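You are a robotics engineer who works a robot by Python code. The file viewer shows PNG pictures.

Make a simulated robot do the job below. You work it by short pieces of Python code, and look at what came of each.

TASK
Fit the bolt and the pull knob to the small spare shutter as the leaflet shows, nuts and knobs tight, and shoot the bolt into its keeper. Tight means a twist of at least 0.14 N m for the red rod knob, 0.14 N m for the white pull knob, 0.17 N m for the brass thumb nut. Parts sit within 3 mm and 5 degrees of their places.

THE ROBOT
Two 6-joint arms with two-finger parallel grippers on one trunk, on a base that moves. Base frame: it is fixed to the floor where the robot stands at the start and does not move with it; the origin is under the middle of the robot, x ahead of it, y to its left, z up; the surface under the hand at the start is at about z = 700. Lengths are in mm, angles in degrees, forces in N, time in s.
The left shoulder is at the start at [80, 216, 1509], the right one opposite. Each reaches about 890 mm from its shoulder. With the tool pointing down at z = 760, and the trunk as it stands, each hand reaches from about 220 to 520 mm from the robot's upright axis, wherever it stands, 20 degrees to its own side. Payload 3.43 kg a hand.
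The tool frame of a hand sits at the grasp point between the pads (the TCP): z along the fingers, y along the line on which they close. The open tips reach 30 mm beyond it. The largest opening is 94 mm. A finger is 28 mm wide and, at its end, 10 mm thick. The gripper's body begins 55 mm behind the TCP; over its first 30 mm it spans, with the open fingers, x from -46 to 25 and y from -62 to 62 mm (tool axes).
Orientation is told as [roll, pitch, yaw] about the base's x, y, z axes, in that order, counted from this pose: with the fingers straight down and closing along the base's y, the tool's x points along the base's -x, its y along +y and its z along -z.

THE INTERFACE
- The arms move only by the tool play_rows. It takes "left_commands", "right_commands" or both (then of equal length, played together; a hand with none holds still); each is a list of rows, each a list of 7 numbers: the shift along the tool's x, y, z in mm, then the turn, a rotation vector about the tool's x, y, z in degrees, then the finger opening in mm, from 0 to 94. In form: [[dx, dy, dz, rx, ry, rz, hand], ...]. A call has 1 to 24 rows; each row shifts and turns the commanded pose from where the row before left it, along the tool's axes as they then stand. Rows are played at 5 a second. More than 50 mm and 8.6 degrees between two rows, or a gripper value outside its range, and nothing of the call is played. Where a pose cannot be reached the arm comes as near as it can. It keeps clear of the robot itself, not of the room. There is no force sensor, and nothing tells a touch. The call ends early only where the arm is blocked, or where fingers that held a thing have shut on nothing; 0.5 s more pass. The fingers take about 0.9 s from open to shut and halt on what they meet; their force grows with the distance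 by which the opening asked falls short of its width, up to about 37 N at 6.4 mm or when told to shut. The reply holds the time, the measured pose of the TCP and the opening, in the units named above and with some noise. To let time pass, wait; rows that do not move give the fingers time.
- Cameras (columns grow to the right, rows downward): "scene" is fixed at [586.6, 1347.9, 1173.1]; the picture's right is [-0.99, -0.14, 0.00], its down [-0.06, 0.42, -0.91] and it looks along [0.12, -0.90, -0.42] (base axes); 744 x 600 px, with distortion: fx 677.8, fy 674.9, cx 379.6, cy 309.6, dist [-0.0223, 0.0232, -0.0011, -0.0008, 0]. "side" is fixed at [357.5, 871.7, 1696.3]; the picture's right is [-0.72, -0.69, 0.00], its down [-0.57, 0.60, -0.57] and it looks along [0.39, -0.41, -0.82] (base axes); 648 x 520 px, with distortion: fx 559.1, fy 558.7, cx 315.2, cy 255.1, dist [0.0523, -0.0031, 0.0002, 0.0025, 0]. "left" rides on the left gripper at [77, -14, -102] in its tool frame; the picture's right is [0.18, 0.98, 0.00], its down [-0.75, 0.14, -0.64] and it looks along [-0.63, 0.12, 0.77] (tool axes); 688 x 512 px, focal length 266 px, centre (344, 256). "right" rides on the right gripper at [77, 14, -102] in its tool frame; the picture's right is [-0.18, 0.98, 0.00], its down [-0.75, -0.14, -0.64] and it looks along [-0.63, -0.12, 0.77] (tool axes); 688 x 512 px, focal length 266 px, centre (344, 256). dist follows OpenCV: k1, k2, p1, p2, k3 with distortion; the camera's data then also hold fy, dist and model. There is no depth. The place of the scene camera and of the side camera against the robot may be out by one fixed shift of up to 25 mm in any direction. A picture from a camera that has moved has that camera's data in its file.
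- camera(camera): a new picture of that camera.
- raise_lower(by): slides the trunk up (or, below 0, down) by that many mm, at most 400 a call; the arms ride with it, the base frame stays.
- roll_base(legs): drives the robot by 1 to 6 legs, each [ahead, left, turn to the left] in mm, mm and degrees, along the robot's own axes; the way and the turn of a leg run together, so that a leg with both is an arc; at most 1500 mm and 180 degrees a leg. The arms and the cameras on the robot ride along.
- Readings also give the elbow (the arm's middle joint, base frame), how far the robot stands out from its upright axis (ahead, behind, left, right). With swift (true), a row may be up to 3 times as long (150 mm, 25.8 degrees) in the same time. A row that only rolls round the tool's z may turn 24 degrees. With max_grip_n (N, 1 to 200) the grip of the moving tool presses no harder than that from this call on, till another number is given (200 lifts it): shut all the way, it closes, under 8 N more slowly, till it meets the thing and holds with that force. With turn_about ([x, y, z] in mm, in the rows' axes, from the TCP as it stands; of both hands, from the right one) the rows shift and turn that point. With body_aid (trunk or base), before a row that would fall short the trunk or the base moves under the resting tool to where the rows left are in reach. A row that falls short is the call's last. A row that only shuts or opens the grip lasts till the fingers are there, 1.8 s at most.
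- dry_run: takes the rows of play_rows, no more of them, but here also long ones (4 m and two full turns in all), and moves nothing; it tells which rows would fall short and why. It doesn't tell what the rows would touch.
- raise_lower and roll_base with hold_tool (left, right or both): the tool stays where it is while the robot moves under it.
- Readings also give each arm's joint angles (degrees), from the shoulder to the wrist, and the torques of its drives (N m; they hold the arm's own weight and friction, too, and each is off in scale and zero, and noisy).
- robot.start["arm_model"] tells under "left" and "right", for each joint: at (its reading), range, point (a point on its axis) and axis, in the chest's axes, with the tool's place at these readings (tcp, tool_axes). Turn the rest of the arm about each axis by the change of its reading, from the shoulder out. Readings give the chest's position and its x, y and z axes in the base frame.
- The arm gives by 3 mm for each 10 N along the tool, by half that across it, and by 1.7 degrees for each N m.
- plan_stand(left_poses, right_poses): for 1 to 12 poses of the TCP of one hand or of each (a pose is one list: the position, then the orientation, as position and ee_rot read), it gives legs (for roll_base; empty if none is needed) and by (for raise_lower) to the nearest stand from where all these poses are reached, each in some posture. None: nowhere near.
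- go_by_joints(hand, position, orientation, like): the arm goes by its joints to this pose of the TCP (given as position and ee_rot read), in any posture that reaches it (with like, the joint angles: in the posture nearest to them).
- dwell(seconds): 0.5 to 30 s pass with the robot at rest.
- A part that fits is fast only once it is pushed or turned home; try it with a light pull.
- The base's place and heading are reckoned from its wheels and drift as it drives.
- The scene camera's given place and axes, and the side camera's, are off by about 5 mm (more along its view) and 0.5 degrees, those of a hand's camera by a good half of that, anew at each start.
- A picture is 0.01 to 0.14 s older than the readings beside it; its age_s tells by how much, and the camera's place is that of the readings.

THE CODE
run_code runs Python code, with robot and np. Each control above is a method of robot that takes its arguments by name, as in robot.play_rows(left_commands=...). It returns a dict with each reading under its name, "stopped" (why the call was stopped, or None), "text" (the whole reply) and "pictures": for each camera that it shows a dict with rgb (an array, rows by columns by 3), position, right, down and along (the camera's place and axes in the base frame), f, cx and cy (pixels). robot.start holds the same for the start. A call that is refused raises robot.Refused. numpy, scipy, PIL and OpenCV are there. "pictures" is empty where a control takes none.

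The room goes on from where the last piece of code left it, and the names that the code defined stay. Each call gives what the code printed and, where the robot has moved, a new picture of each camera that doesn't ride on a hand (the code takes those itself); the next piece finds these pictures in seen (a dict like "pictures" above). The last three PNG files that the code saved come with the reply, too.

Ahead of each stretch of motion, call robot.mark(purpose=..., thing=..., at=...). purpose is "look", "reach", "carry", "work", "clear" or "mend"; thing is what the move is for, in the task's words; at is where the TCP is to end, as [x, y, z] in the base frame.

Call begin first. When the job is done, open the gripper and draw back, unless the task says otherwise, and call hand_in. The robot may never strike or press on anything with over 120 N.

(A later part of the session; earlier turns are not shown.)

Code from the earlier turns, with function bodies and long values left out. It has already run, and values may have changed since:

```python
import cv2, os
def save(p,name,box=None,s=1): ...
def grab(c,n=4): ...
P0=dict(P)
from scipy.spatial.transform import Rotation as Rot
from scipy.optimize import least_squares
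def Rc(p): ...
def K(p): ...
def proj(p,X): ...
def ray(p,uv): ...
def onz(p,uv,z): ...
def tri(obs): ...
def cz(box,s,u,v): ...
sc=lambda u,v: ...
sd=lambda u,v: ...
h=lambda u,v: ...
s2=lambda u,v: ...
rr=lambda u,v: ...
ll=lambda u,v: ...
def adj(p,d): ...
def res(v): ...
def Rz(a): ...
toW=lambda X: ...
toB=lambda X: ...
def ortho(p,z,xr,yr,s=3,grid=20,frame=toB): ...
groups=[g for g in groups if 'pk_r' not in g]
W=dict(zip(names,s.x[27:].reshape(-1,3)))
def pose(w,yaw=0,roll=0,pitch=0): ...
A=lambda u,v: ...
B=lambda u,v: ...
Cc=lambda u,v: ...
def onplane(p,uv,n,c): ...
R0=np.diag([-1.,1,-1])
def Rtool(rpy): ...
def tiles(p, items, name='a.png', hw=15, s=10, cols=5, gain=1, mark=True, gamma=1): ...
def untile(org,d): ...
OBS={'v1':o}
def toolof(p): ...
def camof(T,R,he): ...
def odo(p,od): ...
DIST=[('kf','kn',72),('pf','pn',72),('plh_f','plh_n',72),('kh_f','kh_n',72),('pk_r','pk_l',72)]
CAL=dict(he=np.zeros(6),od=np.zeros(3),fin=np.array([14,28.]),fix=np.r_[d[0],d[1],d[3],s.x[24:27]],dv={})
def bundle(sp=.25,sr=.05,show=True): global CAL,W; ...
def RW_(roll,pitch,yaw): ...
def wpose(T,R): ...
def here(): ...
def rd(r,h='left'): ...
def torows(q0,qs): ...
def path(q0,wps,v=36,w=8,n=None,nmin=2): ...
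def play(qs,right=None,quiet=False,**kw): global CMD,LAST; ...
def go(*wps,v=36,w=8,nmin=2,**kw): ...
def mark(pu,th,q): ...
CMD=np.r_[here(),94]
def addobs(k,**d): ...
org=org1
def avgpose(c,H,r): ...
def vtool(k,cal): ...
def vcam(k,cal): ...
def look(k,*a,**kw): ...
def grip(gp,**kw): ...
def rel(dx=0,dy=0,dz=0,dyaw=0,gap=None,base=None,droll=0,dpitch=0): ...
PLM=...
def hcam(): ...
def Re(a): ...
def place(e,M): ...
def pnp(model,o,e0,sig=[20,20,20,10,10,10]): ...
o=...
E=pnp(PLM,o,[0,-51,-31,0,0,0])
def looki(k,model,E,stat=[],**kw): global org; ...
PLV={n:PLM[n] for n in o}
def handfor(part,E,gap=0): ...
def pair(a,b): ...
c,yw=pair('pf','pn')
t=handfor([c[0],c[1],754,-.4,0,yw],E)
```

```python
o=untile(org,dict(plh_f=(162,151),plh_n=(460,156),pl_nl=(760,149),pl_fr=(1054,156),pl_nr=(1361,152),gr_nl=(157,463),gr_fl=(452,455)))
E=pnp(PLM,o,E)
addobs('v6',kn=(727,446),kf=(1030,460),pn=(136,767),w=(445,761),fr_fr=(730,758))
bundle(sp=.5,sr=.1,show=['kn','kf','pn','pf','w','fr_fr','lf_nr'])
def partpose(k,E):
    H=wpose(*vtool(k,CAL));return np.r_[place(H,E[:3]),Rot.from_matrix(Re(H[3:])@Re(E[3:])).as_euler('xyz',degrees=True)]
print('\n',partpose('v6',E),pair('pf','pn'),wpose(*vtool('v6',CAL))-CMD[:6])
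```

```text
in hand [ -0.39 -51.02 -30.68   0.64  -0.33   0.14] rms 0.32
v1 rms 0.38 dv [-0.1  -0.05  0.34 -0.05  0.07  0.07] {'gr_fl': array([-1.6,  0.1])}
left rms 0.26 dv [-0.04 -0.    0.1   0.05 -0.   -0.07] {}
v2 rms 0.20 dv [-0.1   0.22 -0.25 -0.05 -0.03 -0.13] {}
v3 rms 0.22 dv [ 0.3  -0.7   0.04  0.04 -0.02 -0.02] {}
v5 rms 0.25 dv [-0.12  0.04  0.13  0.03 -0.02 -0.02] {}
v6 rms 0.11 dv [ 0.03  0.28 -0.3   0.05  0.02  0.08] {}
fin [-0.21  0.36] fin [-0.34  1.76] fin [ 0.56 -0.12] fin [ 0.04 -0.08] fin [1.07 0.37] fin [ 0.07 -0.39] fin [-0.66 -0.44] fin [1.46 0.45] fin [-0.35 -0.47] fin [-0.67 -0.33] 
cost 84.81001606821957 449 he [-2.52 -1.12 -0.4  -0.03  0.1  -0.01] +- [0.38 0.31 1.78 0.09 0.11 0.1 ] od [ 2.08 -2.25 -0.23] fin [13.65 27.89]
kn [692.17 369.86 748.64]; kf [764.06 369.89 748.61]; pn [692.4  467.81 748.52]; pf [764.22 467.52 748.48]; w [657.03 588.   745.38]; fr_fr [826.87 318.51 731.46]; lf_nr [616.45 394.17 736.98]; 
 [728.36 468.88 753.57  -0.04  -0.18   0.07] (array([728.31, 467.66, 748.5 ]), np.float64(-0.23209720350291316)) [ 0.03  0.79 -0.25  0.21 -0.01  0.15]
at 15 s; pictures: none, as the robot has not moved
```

```python
a=rel(dx=.2,dy=-1.15,dz=-1.2,dyaw=-.3)
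mark('carry','bolt plate',rel(dz=-13,base=a))
play([a]+[rel(dz=-z,base=a) for z in (1.5,4,7,10,12,13.0)])
q=looki('v7',PLV,E,['kn','kf','pf','pn','w','fr_fr'])
```

```text
cmd [729.06 518.32 769.7   -0.88   0.16  -0.53   0.  ] 
  err [ 0.07 -0.3   2.14  0.34 -0.43 -0.03] rd-cam [-1.11  1.41  0.86 -0.06  0.08 -0.03] gap 21.9 
  q [24.5, 19.3, 0.0, 77.2, 0.7, -96.5, -24.9] tq [-0.23, 19.22, 0.39, 7.97, 0.04, -0.26, -0.01] chest 1308.8
at 16 s; pictures: scene, side, b.png, a.png
```

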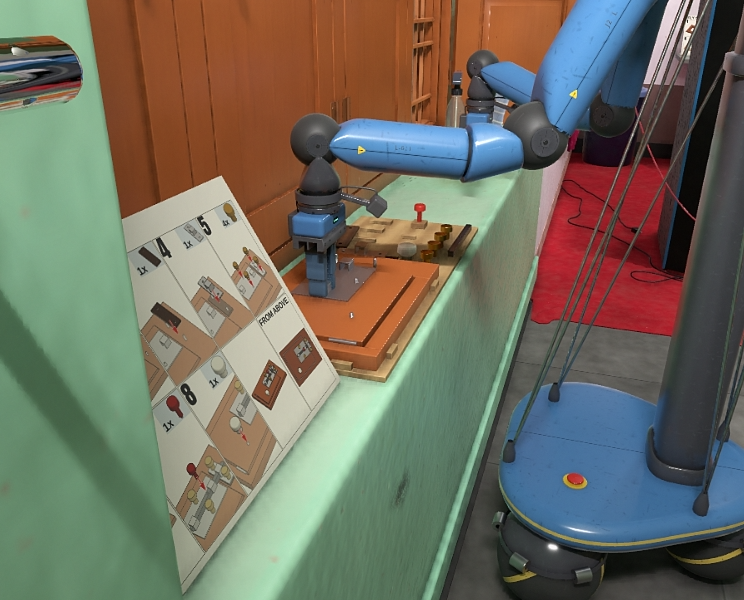

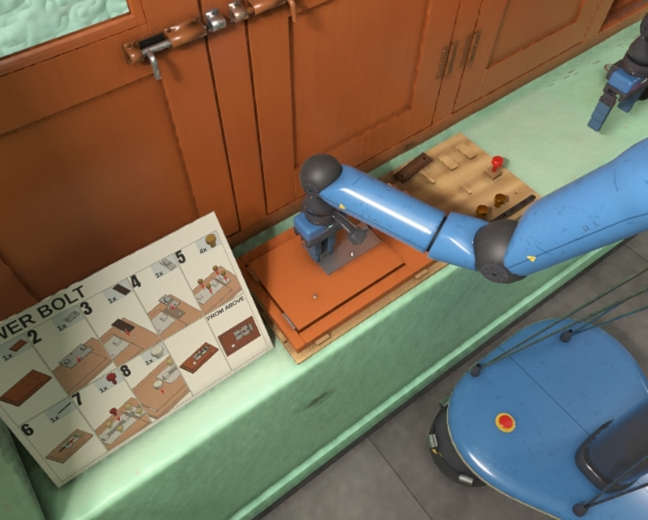

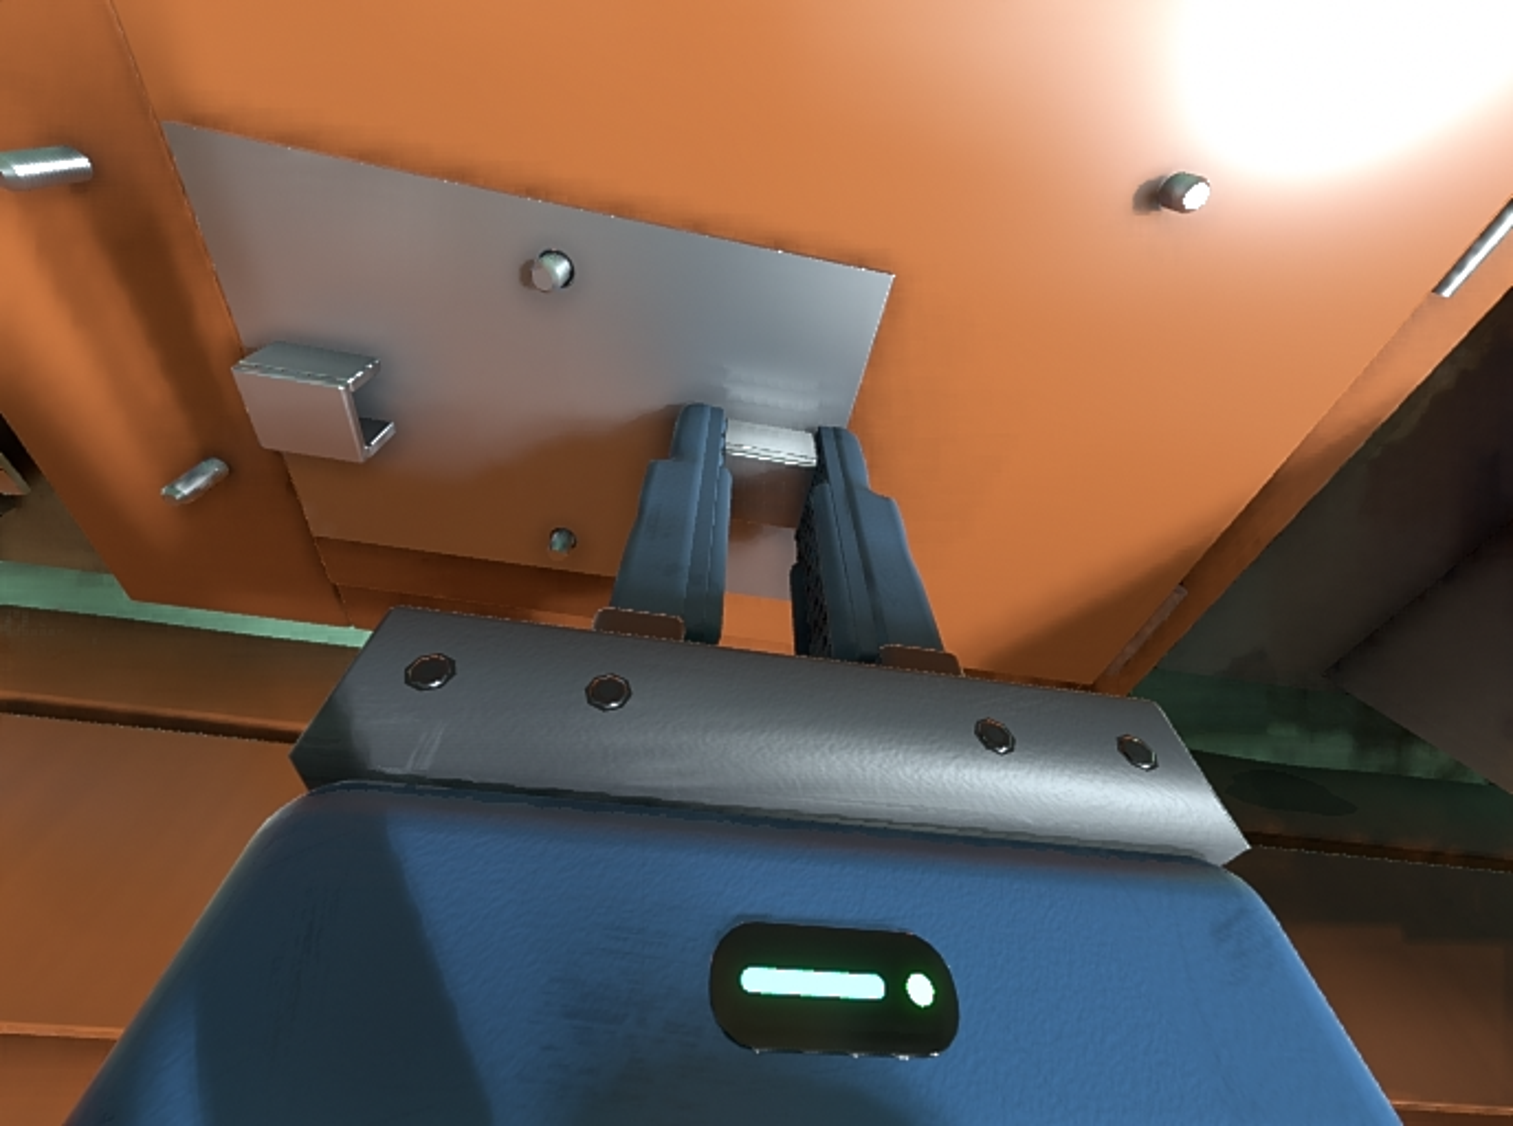

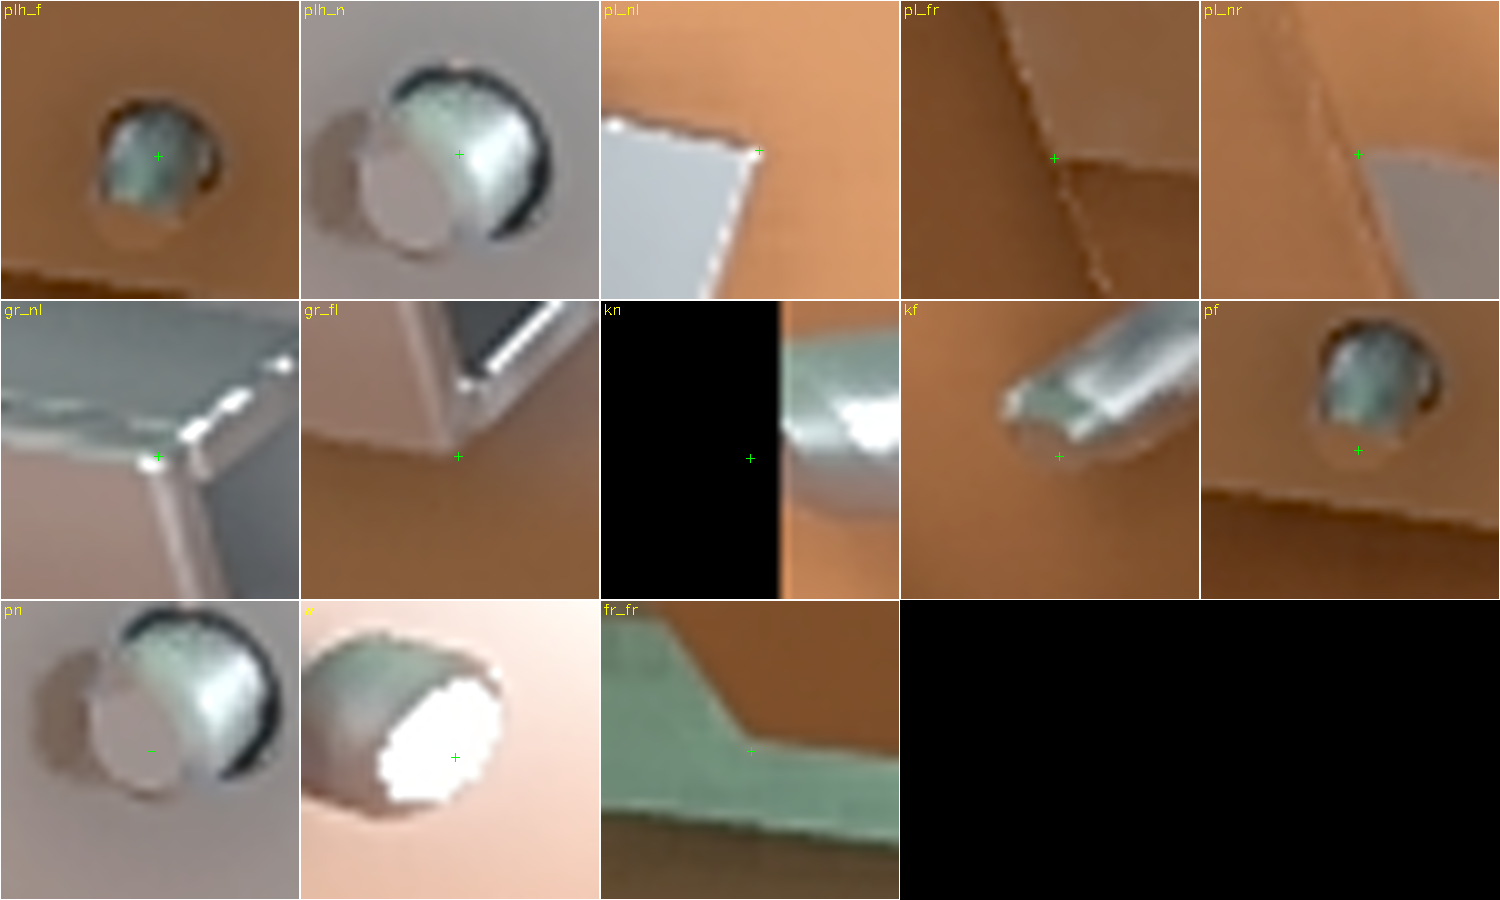

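```python
addobs('v7',kf=(1046,444),pf=(1355,448),pn=(137,734),w=(440,740),fr_fr=(750,740))
bundle(sp=.6,sr=.12,show=['kn','kf','pn','pf','w','pk_l','pk_r'])
print('\n',partpose('v7',E));PLATE=partpose('v7',E)
hc=hcam()
for uv in [(390,607),(1160,703),(290,755),(1250,848),(300,795),(1240,872),(65,1125),(1400,1125)]:
    print(uv,onplane(hc,Cc(*uv),[1,0,0],-25))
for uv in [(820,427),(840,429),(855,440),(868,490),(893,497)]: print('finger',onplane(hc,Cc(*uv),[1,0,0],-13.8))
C1={c:vcam(c,CAL) for c in ['scene','side']}
print(toW(tri([(C1['scene'],A(692,520)),(C1['side'],B(870,305)),(vcam('v1',CAL),Cc(158,765))])[0]))
print(toW(tri([(C1['scene'],A(738,620)),(C1['side'],B(929,348)),(vcam('v2',CAL),Cc(160,625)),(vcam('v3',CAL),Cc(270,785))])[0]))
q6=vcam('v6',CAL)
for uv in [(1298,658),(1510,775)]: print('prop',toW(onz(q6,Cc(*uv),700)))
print('leaf edge',toW(onz(q6,Cc(160,2),737)),toW(onz(q6,Cc(201,122),737)))
save(ortho(vcam('v1',CAL),716,(750,860),(110,300),7,10),'a.png')
p=grab('side');q=dict(C1['side']);q['rgb']=p['rgb'];save(ortho(q,716,(750,860),(110,300),7,10),'b.png')
```

```text
v1 rms 0.38 dv [-0.13 -0.04  0.18 -0.07  0.1   0.08] {'pl_fr': array([ 1. , -0.2]), 'gr_fl': array([-1.6,  0.1])}
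left rms 0.25 dv [-0.06 -0.01  0.07  0.07  0.01 -0.1 ] {}
v2 rms 0.20 dv [-0.14  0.18 -0.23 -0.03 -0.06 -0.13] {}
v3 rms 0.22 dv [ 0.31 -0.76  0.08  0.06 -0.03 -0.02] {}
v5 rms 0.29 dv [-0.16  0.04  0.17  0.03 -0.03 -0.03] {}
v6 rms 0.17 dv [-0.18  0.03 -0.49  0.07  0.04  0.09] {}
v7 rms 0.20 dv [ 0.31  0.37  0.23 -0.02  0.    0.  ] {}
fin [-0.19  0.3 ] fin [-0.35  1.66] fin [ 0.55 -0.06] fin [ 0.02 -0.07] fin [1.08 0.34] fin [ 0.08 -0.36] fin [-0.68 -0.45] fin [1.47 0.42] fin [-0.34 -0.45] fin [-0.69 -0.35] 
cost 86.1835365479409 465 he [-2.51 -1.11 -0.41 -0.01  0.09 -0.04] +- [0.38 0.32 1.79 0.1  0.11 0.1 ] od [ 2.   -2.31 -0.19] fin [13.64 27.88]
kn [692.06 369.77 748.72]; kf [763.89 369.77 748.7 ]; pn [692.2  467.58 748.6 ]; pf [764.15 467.67 748.57]; w [656.82 587.62 745.26]; pk_l [812.2  224.88 715.36]; pk_r [815.57 153.8  726.2 ]; 
 [728.14 467.62 741.58  -0.06  -0.43  -0.42]
(390, 607) [-25.   -45.64  57.33]
(1160, 703) [-25.    44.95  57.21]
(290, 755) [-25.   -45.53  74.88]
(1250, 848) [-25.    44.57  75.03]
(300, 795) [-25.   -42.95  78.13]
(1240, 872) [-25.    41.61  77.57]
(65, 1125) [-25.   -44.2   97.13]
(1400, 1125) [-25.    42.19  95.39]
finger [-13.8   11.51 -26.55]
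finger [-13.8   16.56 -27.36]
finger [-13.8   19.72 -22.92]
finger [-13.8   19.6   -1.22]
finger [-13.8   24.82  -0.05]
[874.58 165.58 838.34]
[880.02  57.58 742.25]
prop [813.51 791.61 700.  ]
prop [877.35 984.5  700.  ]
leaf edge [664.06 393.44 737.  ] [682.15 393.6  737.  ]
at 16 s; pictures: a.png, b.png
```

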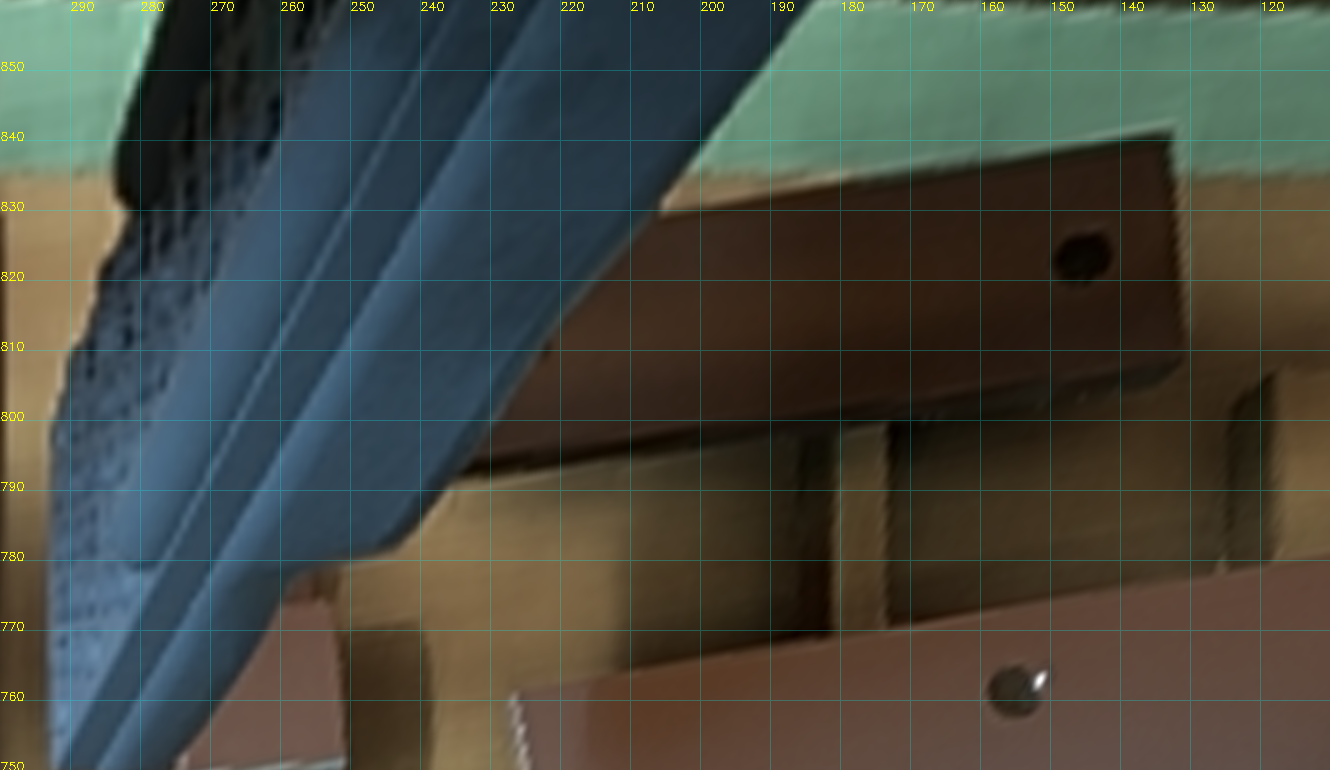

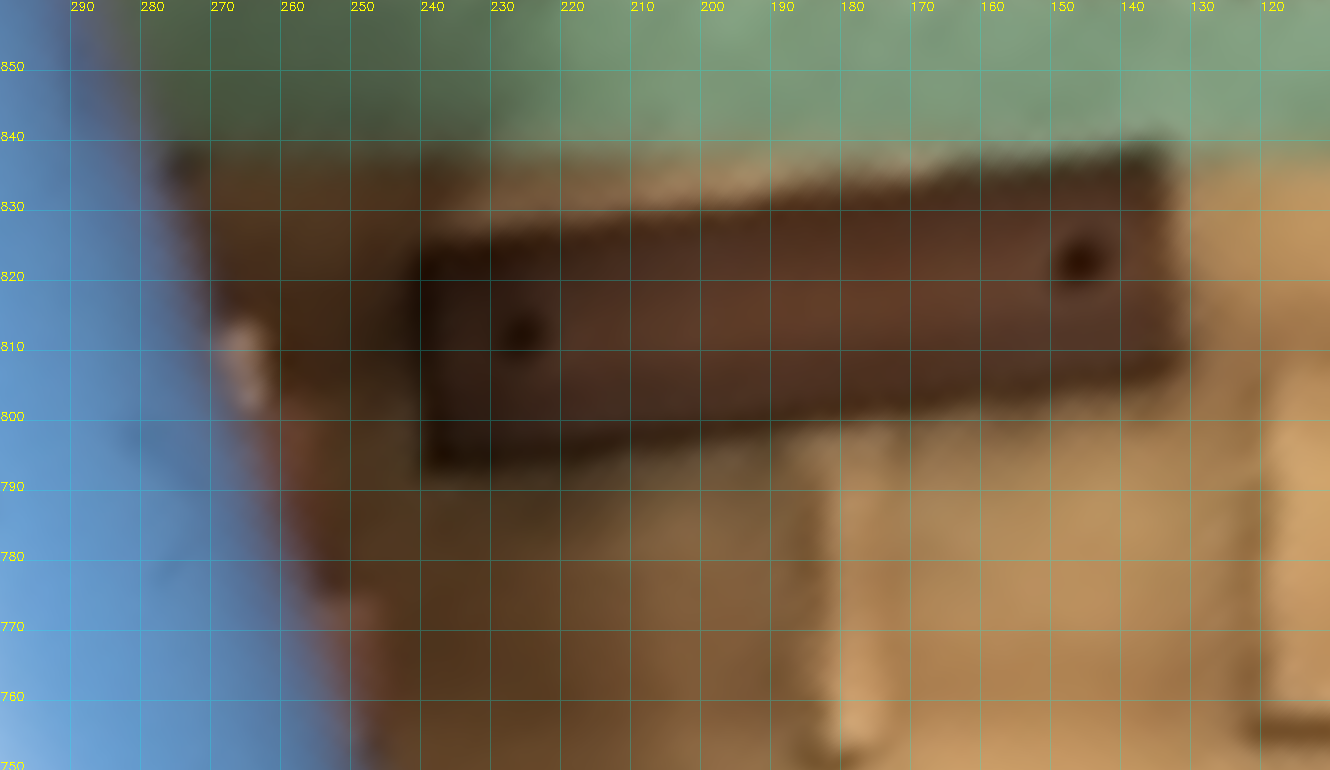

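```python
a,b=toW(W['pk_r']),toW(W['pk_l']);ux=(a-b)/np.linalg.norm(a-b);uy=np.cross([0,0,1],ux);uy/=np.linalg.norm(uy);uz=np.cross(ux,uy)
Rp=np.c_[ux,uy,uz];ang=Rot.from_matrix(Rp).as_euler('xyz',degrees=True);c=(a+b)/2;print(ang,c)
pre=np.r_[c+uz*58-ux*6,ang,48];print(pre)
mark('clear','bolt plate',rel(dz=35))
play([rel(dz=1.5,gap=36)]*3,quiet=True)
mark('reach','packer',c+uz*24)
qs=path(CMD,[rel(dz=28,gap=40),[733,470,818,0,0,-15,48],[785,240,810,0,ang[1]*.9,ang[2],48],pre],v=34)
print(len(qs),robot.dry_run(left_commands=torows(CMD,qs))['text'])
play(qs)
PKM={'pk_r':(36,0,0),'pk_l':(-36,0,0),'pk_c1':(48,15,0),'pk_c2':(48,-15,0),'pk_c3':(-48,15,0),'pk_c4':(-48,-15,0)}
for n in PKM:
    if n not in W: W[n]=toB(place(np.r_[c,ang],PKM[n]))
q=look('v8',list(PKM)+['kh_f','kh_n','tray_fr','red','peg','white'],gamma=.55)
```

```text
[ -0.    -8.66 -87.29] [813.88 189.34 720.78]
[813.19 203.99 777.21  -0.    -8.66 -87.29  48.  ]
19 every row is in reach
cmd [813.19 203.99 777.21  -0.    -8.66 -87.29  48.  ] 
  err [-0.16 -0.28  0.93  0.05  0.29 -0.1 ] rd-cam [-0.39 -0.39  0.15  0.05  0.07 -0.01] gap 47.8 
  q [-10.0, 28.5, 0.0, 63.4, 8.1, -90.1, -77.2] tq [-0.08, 23.33, 0.4, 8.53, 0.17, 0.01, -0.08] chest 1308.8
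at 22 s; pictures: scene, side, b.png, a.png
```

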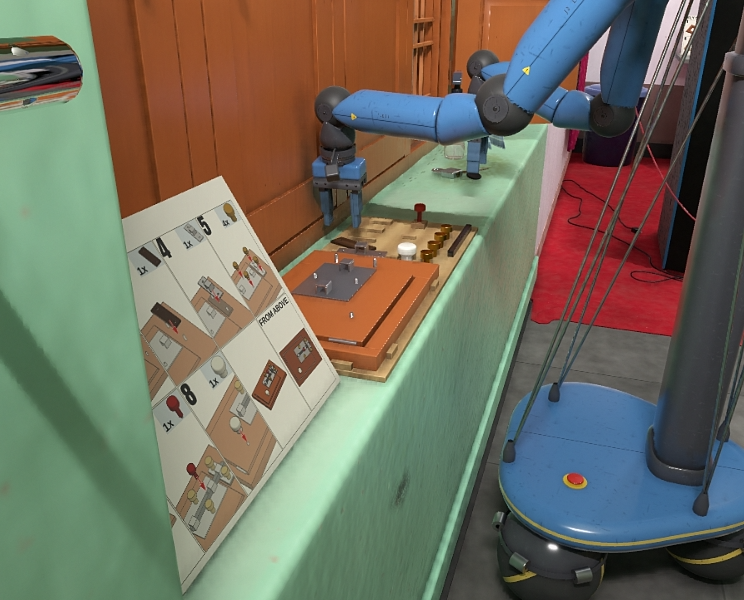

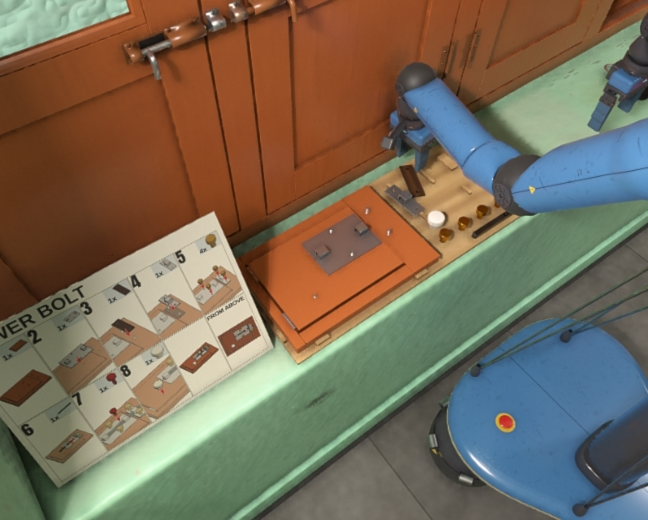

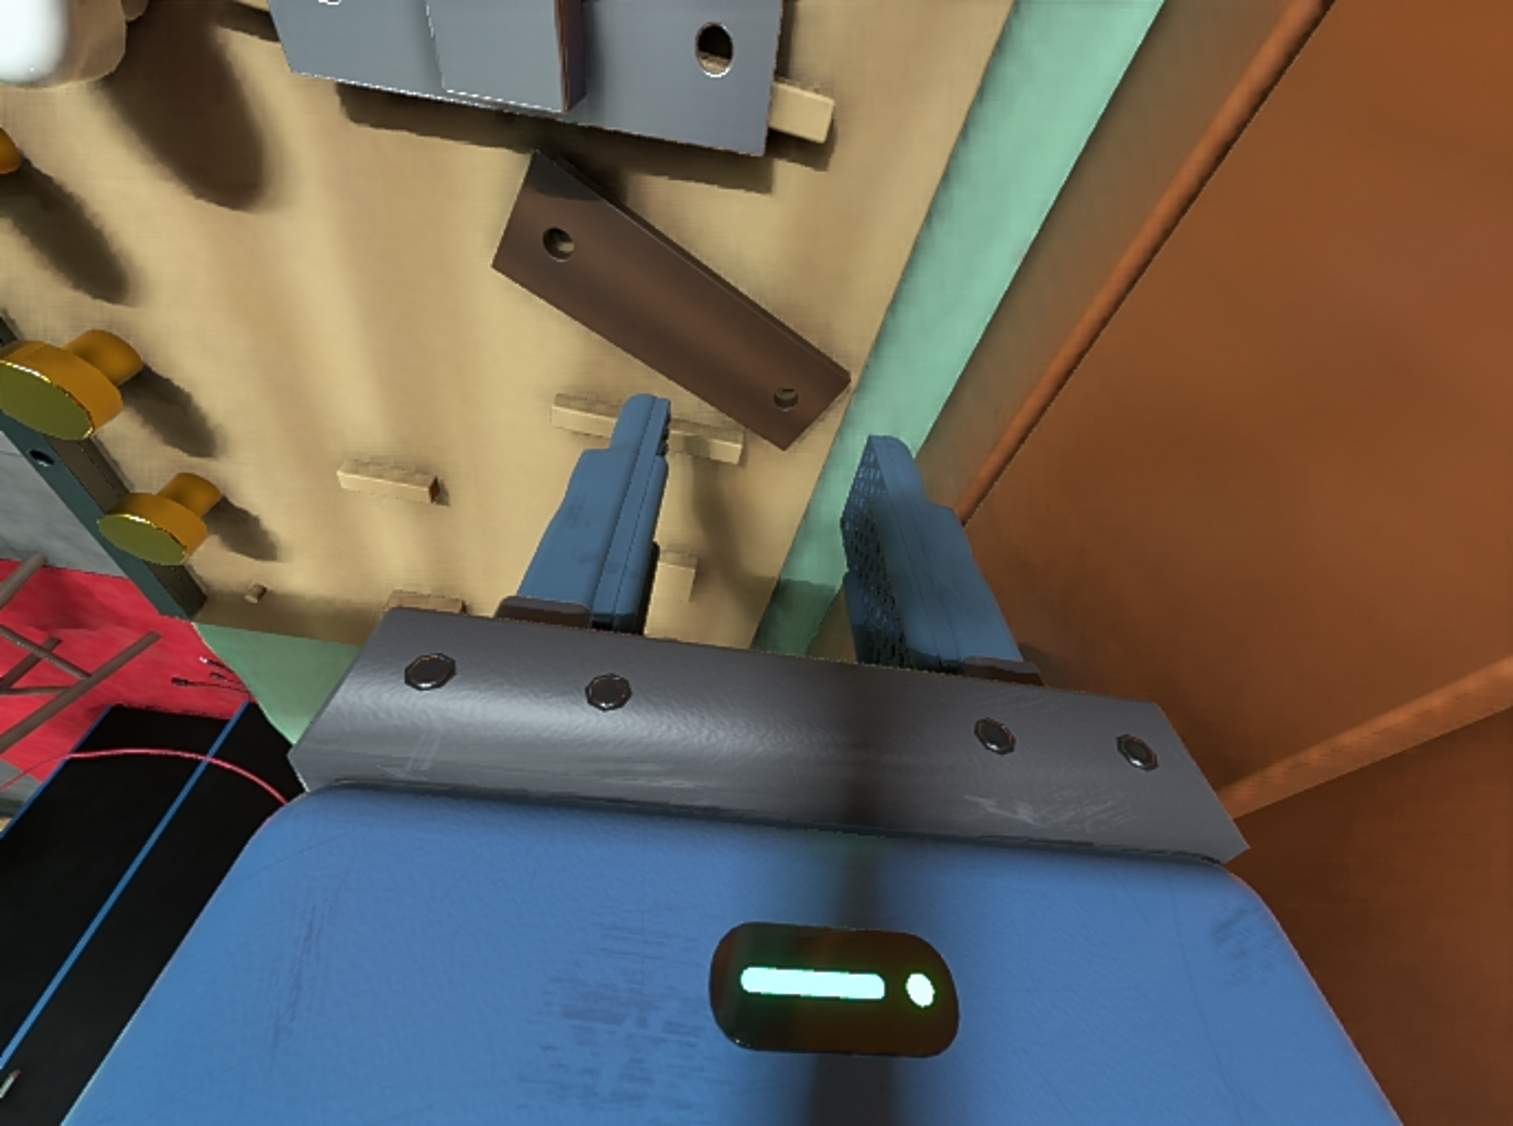

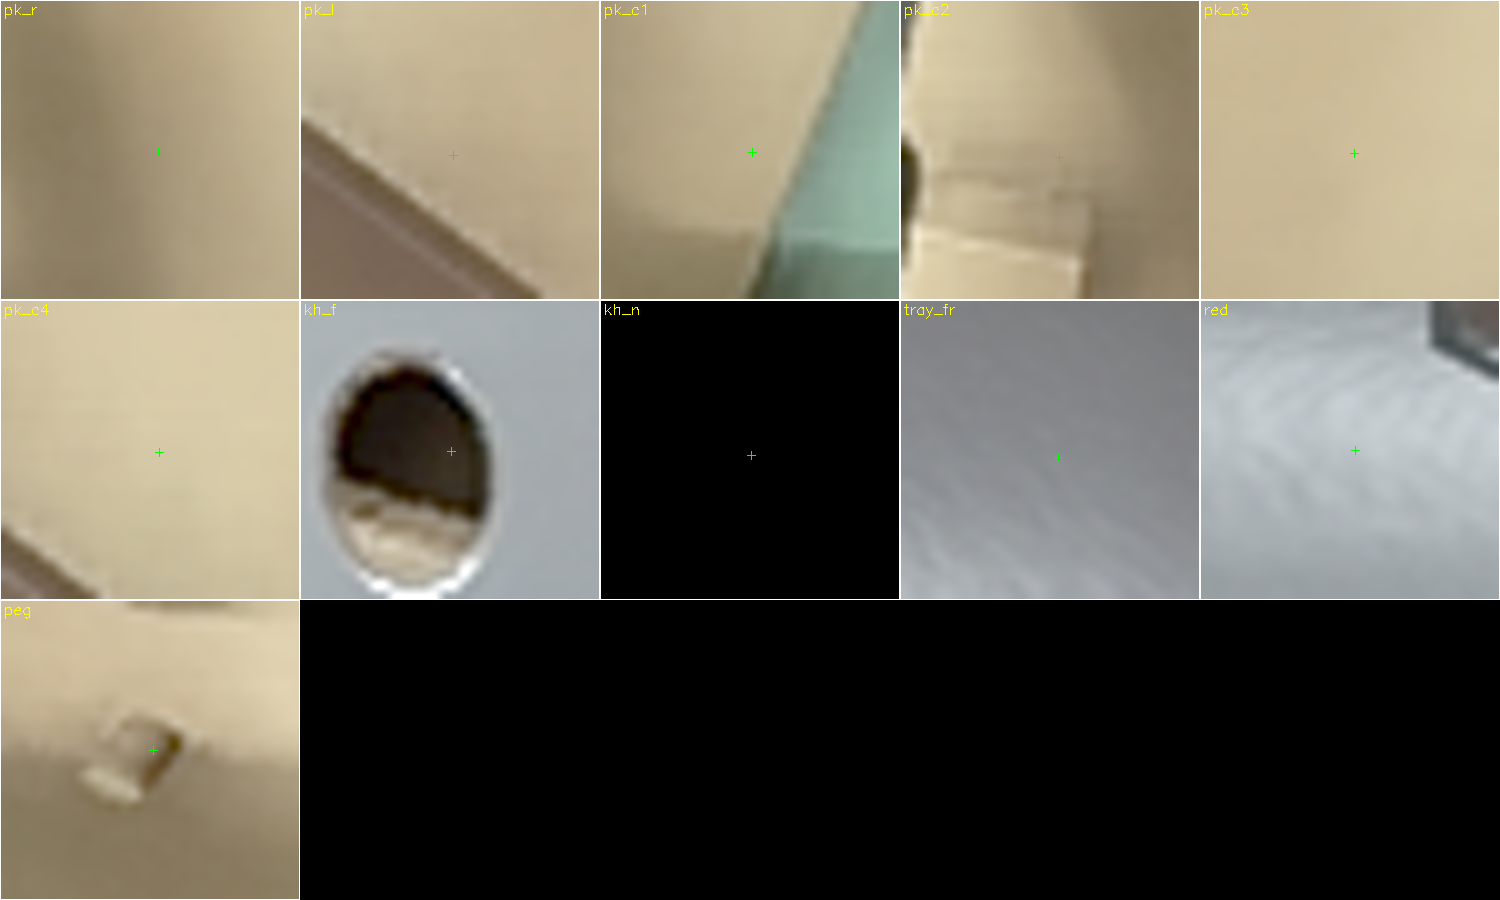

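```python
print(np.array(qs)[-6:])
def fixed(c,n=5):
    q=dict(vcam(c,CAL));q['rgb']=grab(c,n)['rgb'];return q
F={c:fixed(c) for c in ['scene','side']}
def crop(p,box,s): return cv2.resize(p['rgb'][box[1]:box[3],box[0]:box[2]],None,fx=s,fy=s,interpolation=cv2.INTER_CUBIC)
save(np.vstack([crop(P0['scene'],(320,195,480,275),8),crop(F['scene'],(320,195,480,275),8)]),'b.png')
save(np.hstack([crop(P0['side'],(370,140,470,250),7),crop(F['side'],(370,140,470,250),7)]),'c.png')
it={'h1':Cc(559,244),'h2':Cc(786,398),'c1':Cc(535,152),'c2':Cc(492,266),'c3':Cc(785,450),'c4':Cc(850,381),'k1':Cc(291,70),'k2':Cc(763,155),'l1':Cc(446,91),'l2':Cc(565,111),'rodh':Cc(41,457),'tray_nr':Cc(194,623)}
org=tiles(q,it,gamma=.6,cols=4)
```

```text
[[770.58 278.72 813.04   0.    -6.48 -83.02  48.  ]
 [776.88 260.64 811.75   0.    -7.16 -85.99  48.  ]
 [783.76 242.97 810.27   0.    -7.72 -87.26  48.  ]
 [793.62 226.   802.31  -0.    -8.15 -87.29  48.  ]
 [806.56 211.27 785.64  -0.    -8.5  -87.29  48.  ]
 [813.19 203.99 777.21  -0.    -8.66 -87.29  48.  ]]
at 22 s; pictures: b.png, c.png, a.png
```

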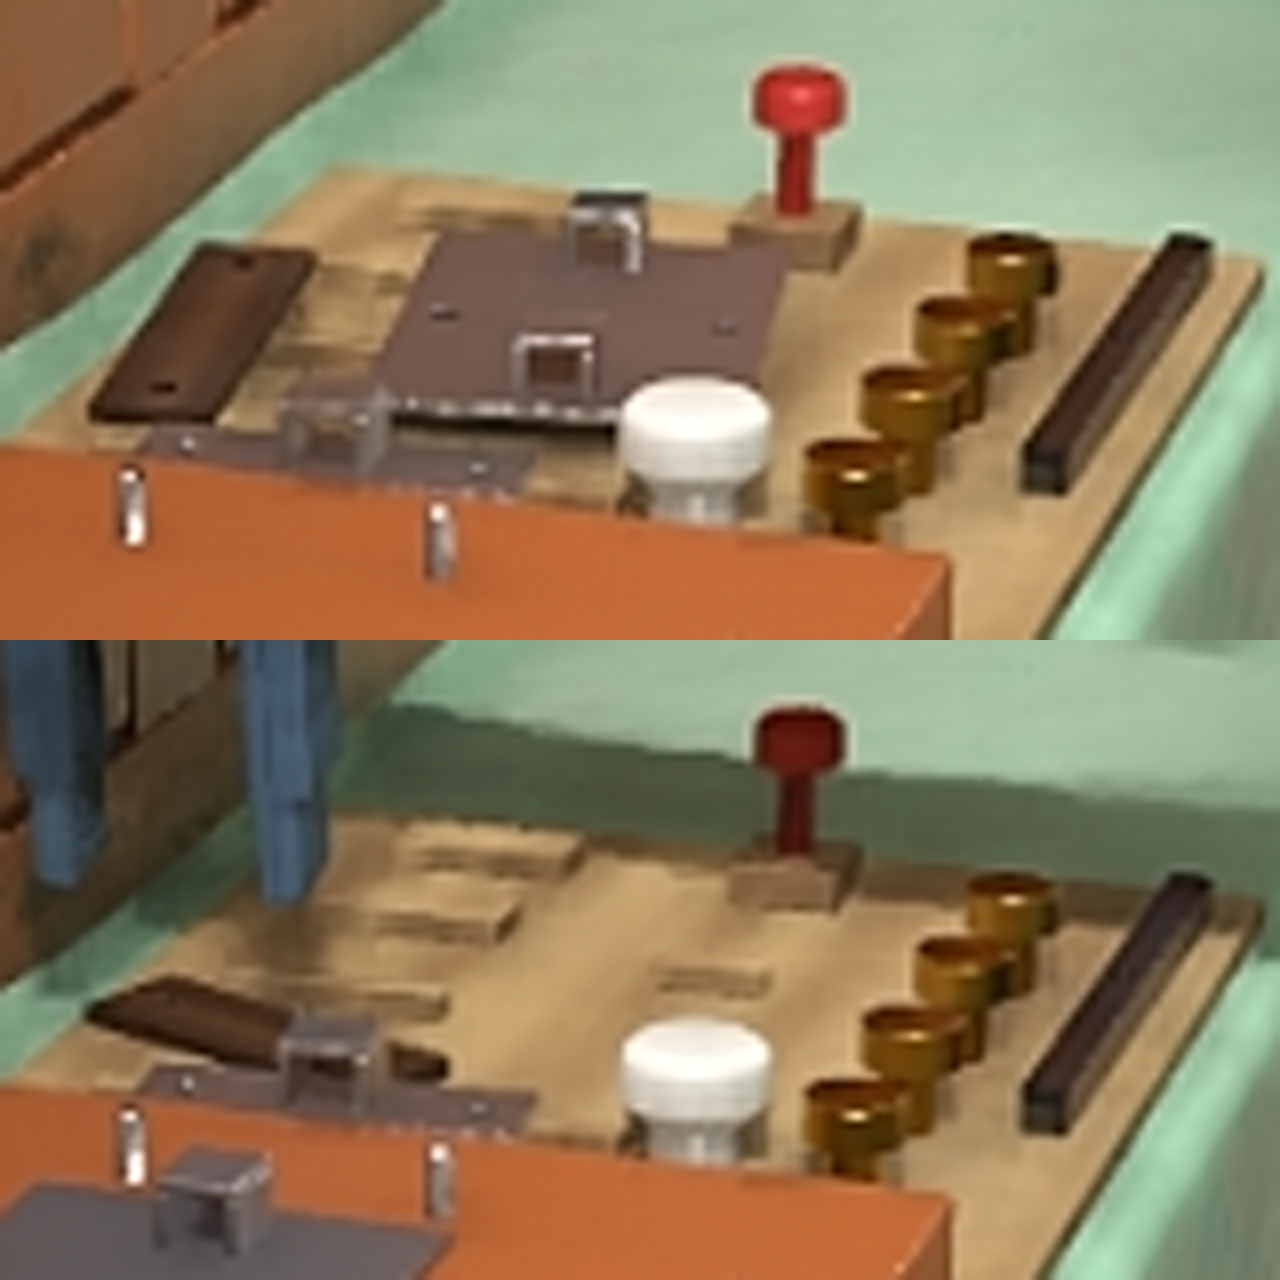

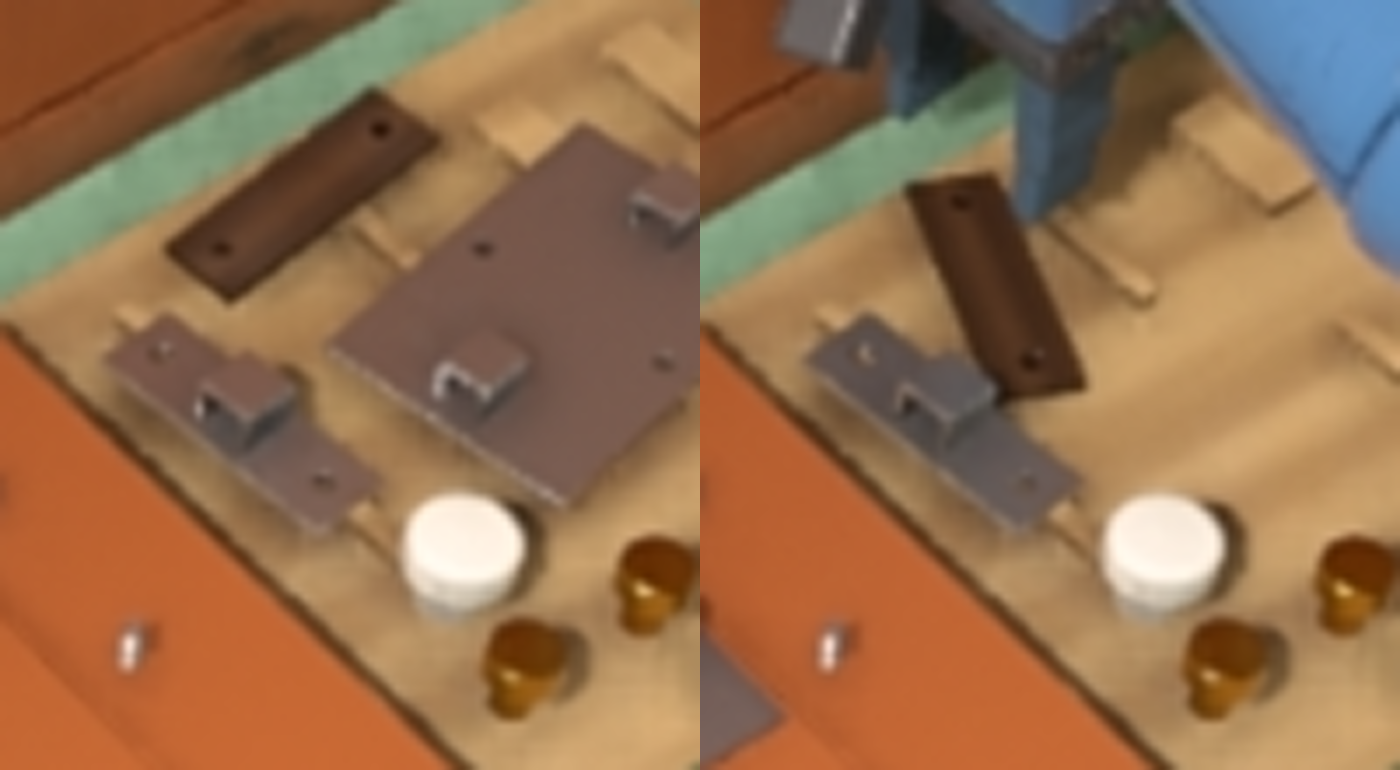

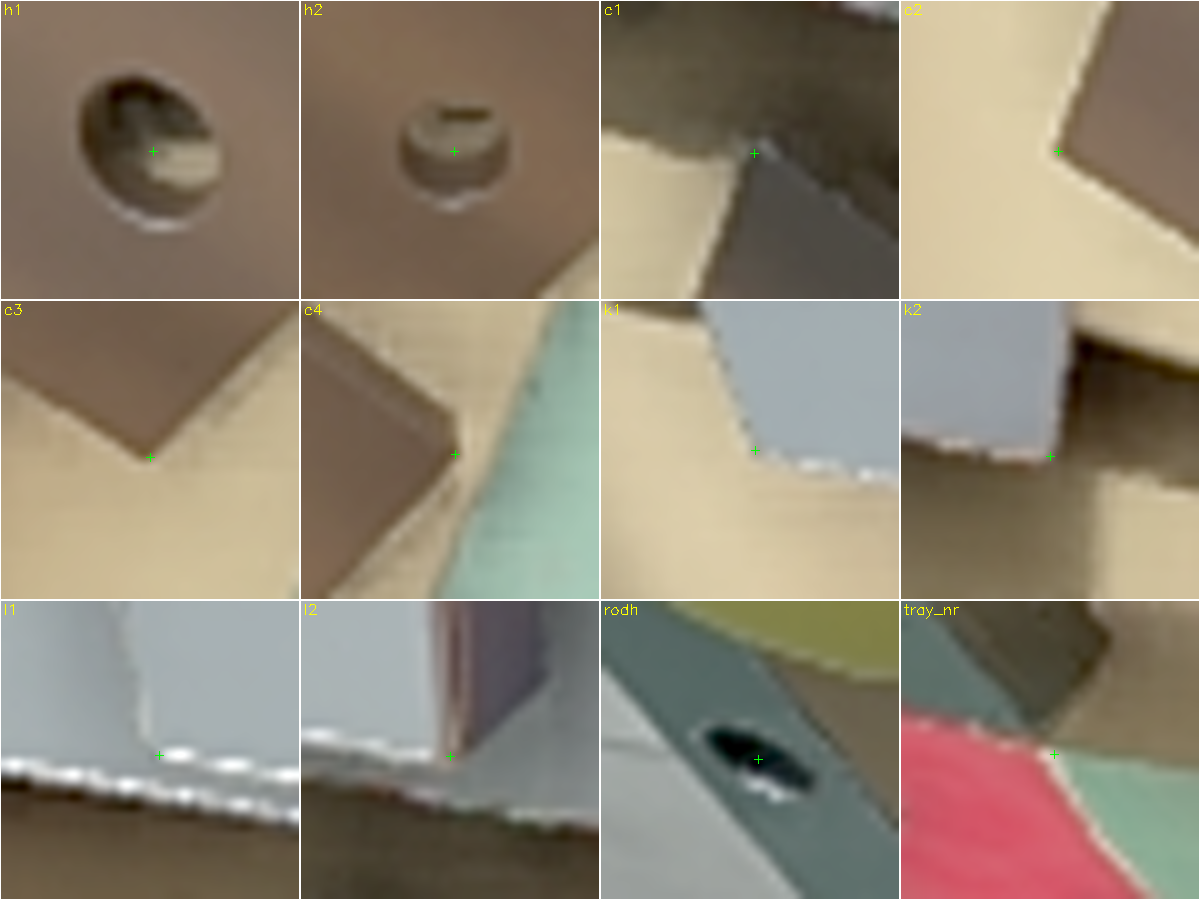

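```python
o8=untile(org,dict(h1=(149,150),h2=(454,152),c1=(743,155),c2=(1056,155),c3=(148,463),c4=(461,452),k1=(756,456),k2=(1053,462),rodh=(757,763),tray_nr=(1043,750)))
u=np.round(proj(q,W['kh_f']));OBS['v8']={'kh_f':(u[0]-15+(407-300+.5)/10-.5,u[1]-15+(473-300+.5)/10-.5),'rodh':o8['rodh'],'tray_nr':o8['tray_nr'],'h1':o8['h1'],'h2':o8['h2']}
OBS['side']['h1']=cz((370,140),7,1031-700,359);OBS['side']['h2']=cz((370,140),7,962-700,202)
for n in ['h1','h2']: W[n]=onz(q,o8[n],712.5)
groups.append(['h1','h2']);DIST.append(('h1','h2',72))
bundle(sp=.6,sr=.12,show=['kn','kf','pn','pf','w','h1','h2','kh_f','kh_n','tray_fr','rodh','fr_fr','lf_nr'])
q=vcam('v8',CAL);c,yw=pair('h2','h1');print('\n',c,yw)
for n in ['c1','c2','c3','c4']: print(n,toW(onz(q,o8[n],c[2])),(toW(onz(q,o8[n],c[2]))-c)@Rz(yw))
for n in ['k1','k2']: print(n,toW(onz(q,o8[n],W['kh_f'][2])))
print('rib',toW(onz(q,Cc(740,446),716)),toW(onz(q,Cc(553,411),716)))
save(ortho(q,714,(690,860),(150,300),7,10),'a.png')
```

```text
v1 rms 0.38 dv [-0.18 -0.08  0.1  -0.05  0.09  0.11] {'pl_fr': array([ 1. , -0.2]), 'gr_fl': array([-1.6,  0.1])}
left rms 0.29 dv [-0.06  0.02  0.03  0.07  0.01 -0.09] {}
v2 rms 0.21 dv [-0.31  0.13 -0.2  -0.02 -0.05 -0.1 ] {}
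v3 rms 0.22 dv [ 0.1  -0.85  0.08  0.08 -0.03  0.  ] {}
v5 rms 0.30 dv [-0.31  0.07  0.17  0.04 -0.03 -0.  ] {}
v6 rms 0.18 dv [-0.19 -0.01 -0.68  0.07  0.04  0.11] {}
v7 rms 0.21 dv [ 0.29  0.31  0.05 -0.01  0.    0.02] {}
v8 rms 0.63 dv [ 0.89  0.15  0.34  0.01  0.03 -0.39] {'tray_nr': array([-1.1, -1.5])}
fin [-0.12  0.39] fin [-0.24  1.79] fin [ 0.43 -0.1 ] fin [-0.06 -0.02] fin [1.06 0.39] fin [-0.03 -0.38] fin [-0.74 -0.39] fin [1.44 0.47] fin [-0.44 -0.46] fin [-0.75 -0.29] 
cost 101.23499176069814 488 he [-2.43 -0.9  -0.52  0.04  0.12  0.02] +- [0.36 0.31 1.64 0.1  0.11 0.1 ] od [ 2.15 -1.83 -0.2 ] fin [13.67 27.98]
kn [691.85 369.68 748.66]; kf [763.68 369.65 748.64]; pn [692.05 467.54 748.44]; pf [764.   467.56 748.41]; w [656.73 587.58 745.16]; h1 [755.22 226.8  714.17]; h2 [821.17 198.03 714.17]; kh_f [787.01 272.18 719.09]; kh_n [715.22 266.98 719.07]; tray_fr [841.97   6.38 706.58]; rodh [589.2  122.59 721.47]; fr_fr [826.5  318.39 731.32]; lf_nr [616.18 394.   736.92]; 
 [788.2  212.42 714.17] -23.57321525662844
c1 [750.15 245.1  714.17] [-47.94  14.74  -0.  ]
c2 [738.4  217.16 714.17] [-47.54 -15.56  -0.  ]
c3 [825.69 178.98 714.17] [ 47.74 -15.65  -0.  ]
c4 [838.02 208.2  714.17] [47.36 16.06 -0.  ]
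k1 [704.84 249.78 719.09]
k2 [800.34 257.26 719.09]
rib [811.02 178.92 716.  ] [752.89 178.01 716.  ]
at 22 s; pictures: a.png
```

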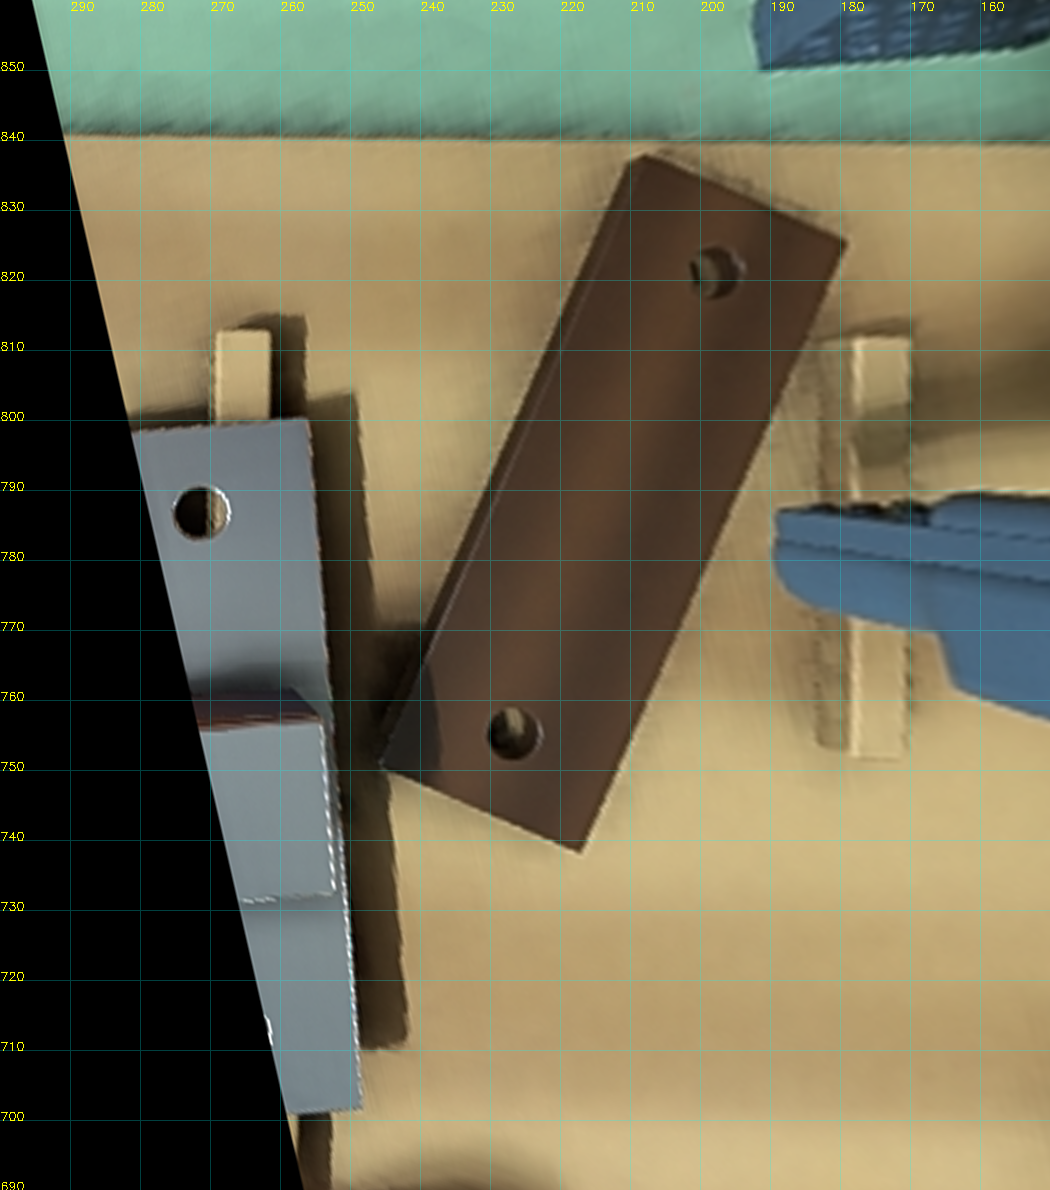

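```python
g=c+Rz(yw)@[-9,0,0]
mark('reach','packer',[g[0],g[1],738])
go([g[0]+3,g[1]-1,770,0,-1,yw-10,42],[g[0],g[1],756,0,0,yw,39])
PKM={'h2':(36,0,0),'h1':(-36,0,0),'c1':(-48,15,0),'c2':(-48,-15,0),'c3':(48,-15,0),'c4':(48,15,0)}
for n in ['c1','c2','c3','c4']: W[n]=toB(place(np.r_[c,0,0,yw],PKM[n]))
for n in ['k1','k2']: W[n]=onz(q,o8[n],W['kh_f'][2])
q=look('v9',list(PKM)+['kh_f','kh_n','k1','k2','tray_fr','kn','kf','fr_fr'],gamma=.6)
```

```text
cmd [779.95 216.01 756.     0.     0.   -23.57  39.  ] 
  err [-0.76  0.02 -0.23  0.3  -0.15  0.24] rd-cam [ 0.59 -0.04  0.43 -0.1  -0.05  0.04] gap 39.9 
  q [-12.6, 23.1, 0.0, 68.5, -0.1, -91.4, -10.6] tq [0.01, 21.42, 0.39, 8.7, 0.08, 0.04, -0.08] chest 1308.7
at 24 s; pictures: scene, side, b.png, a.png
```

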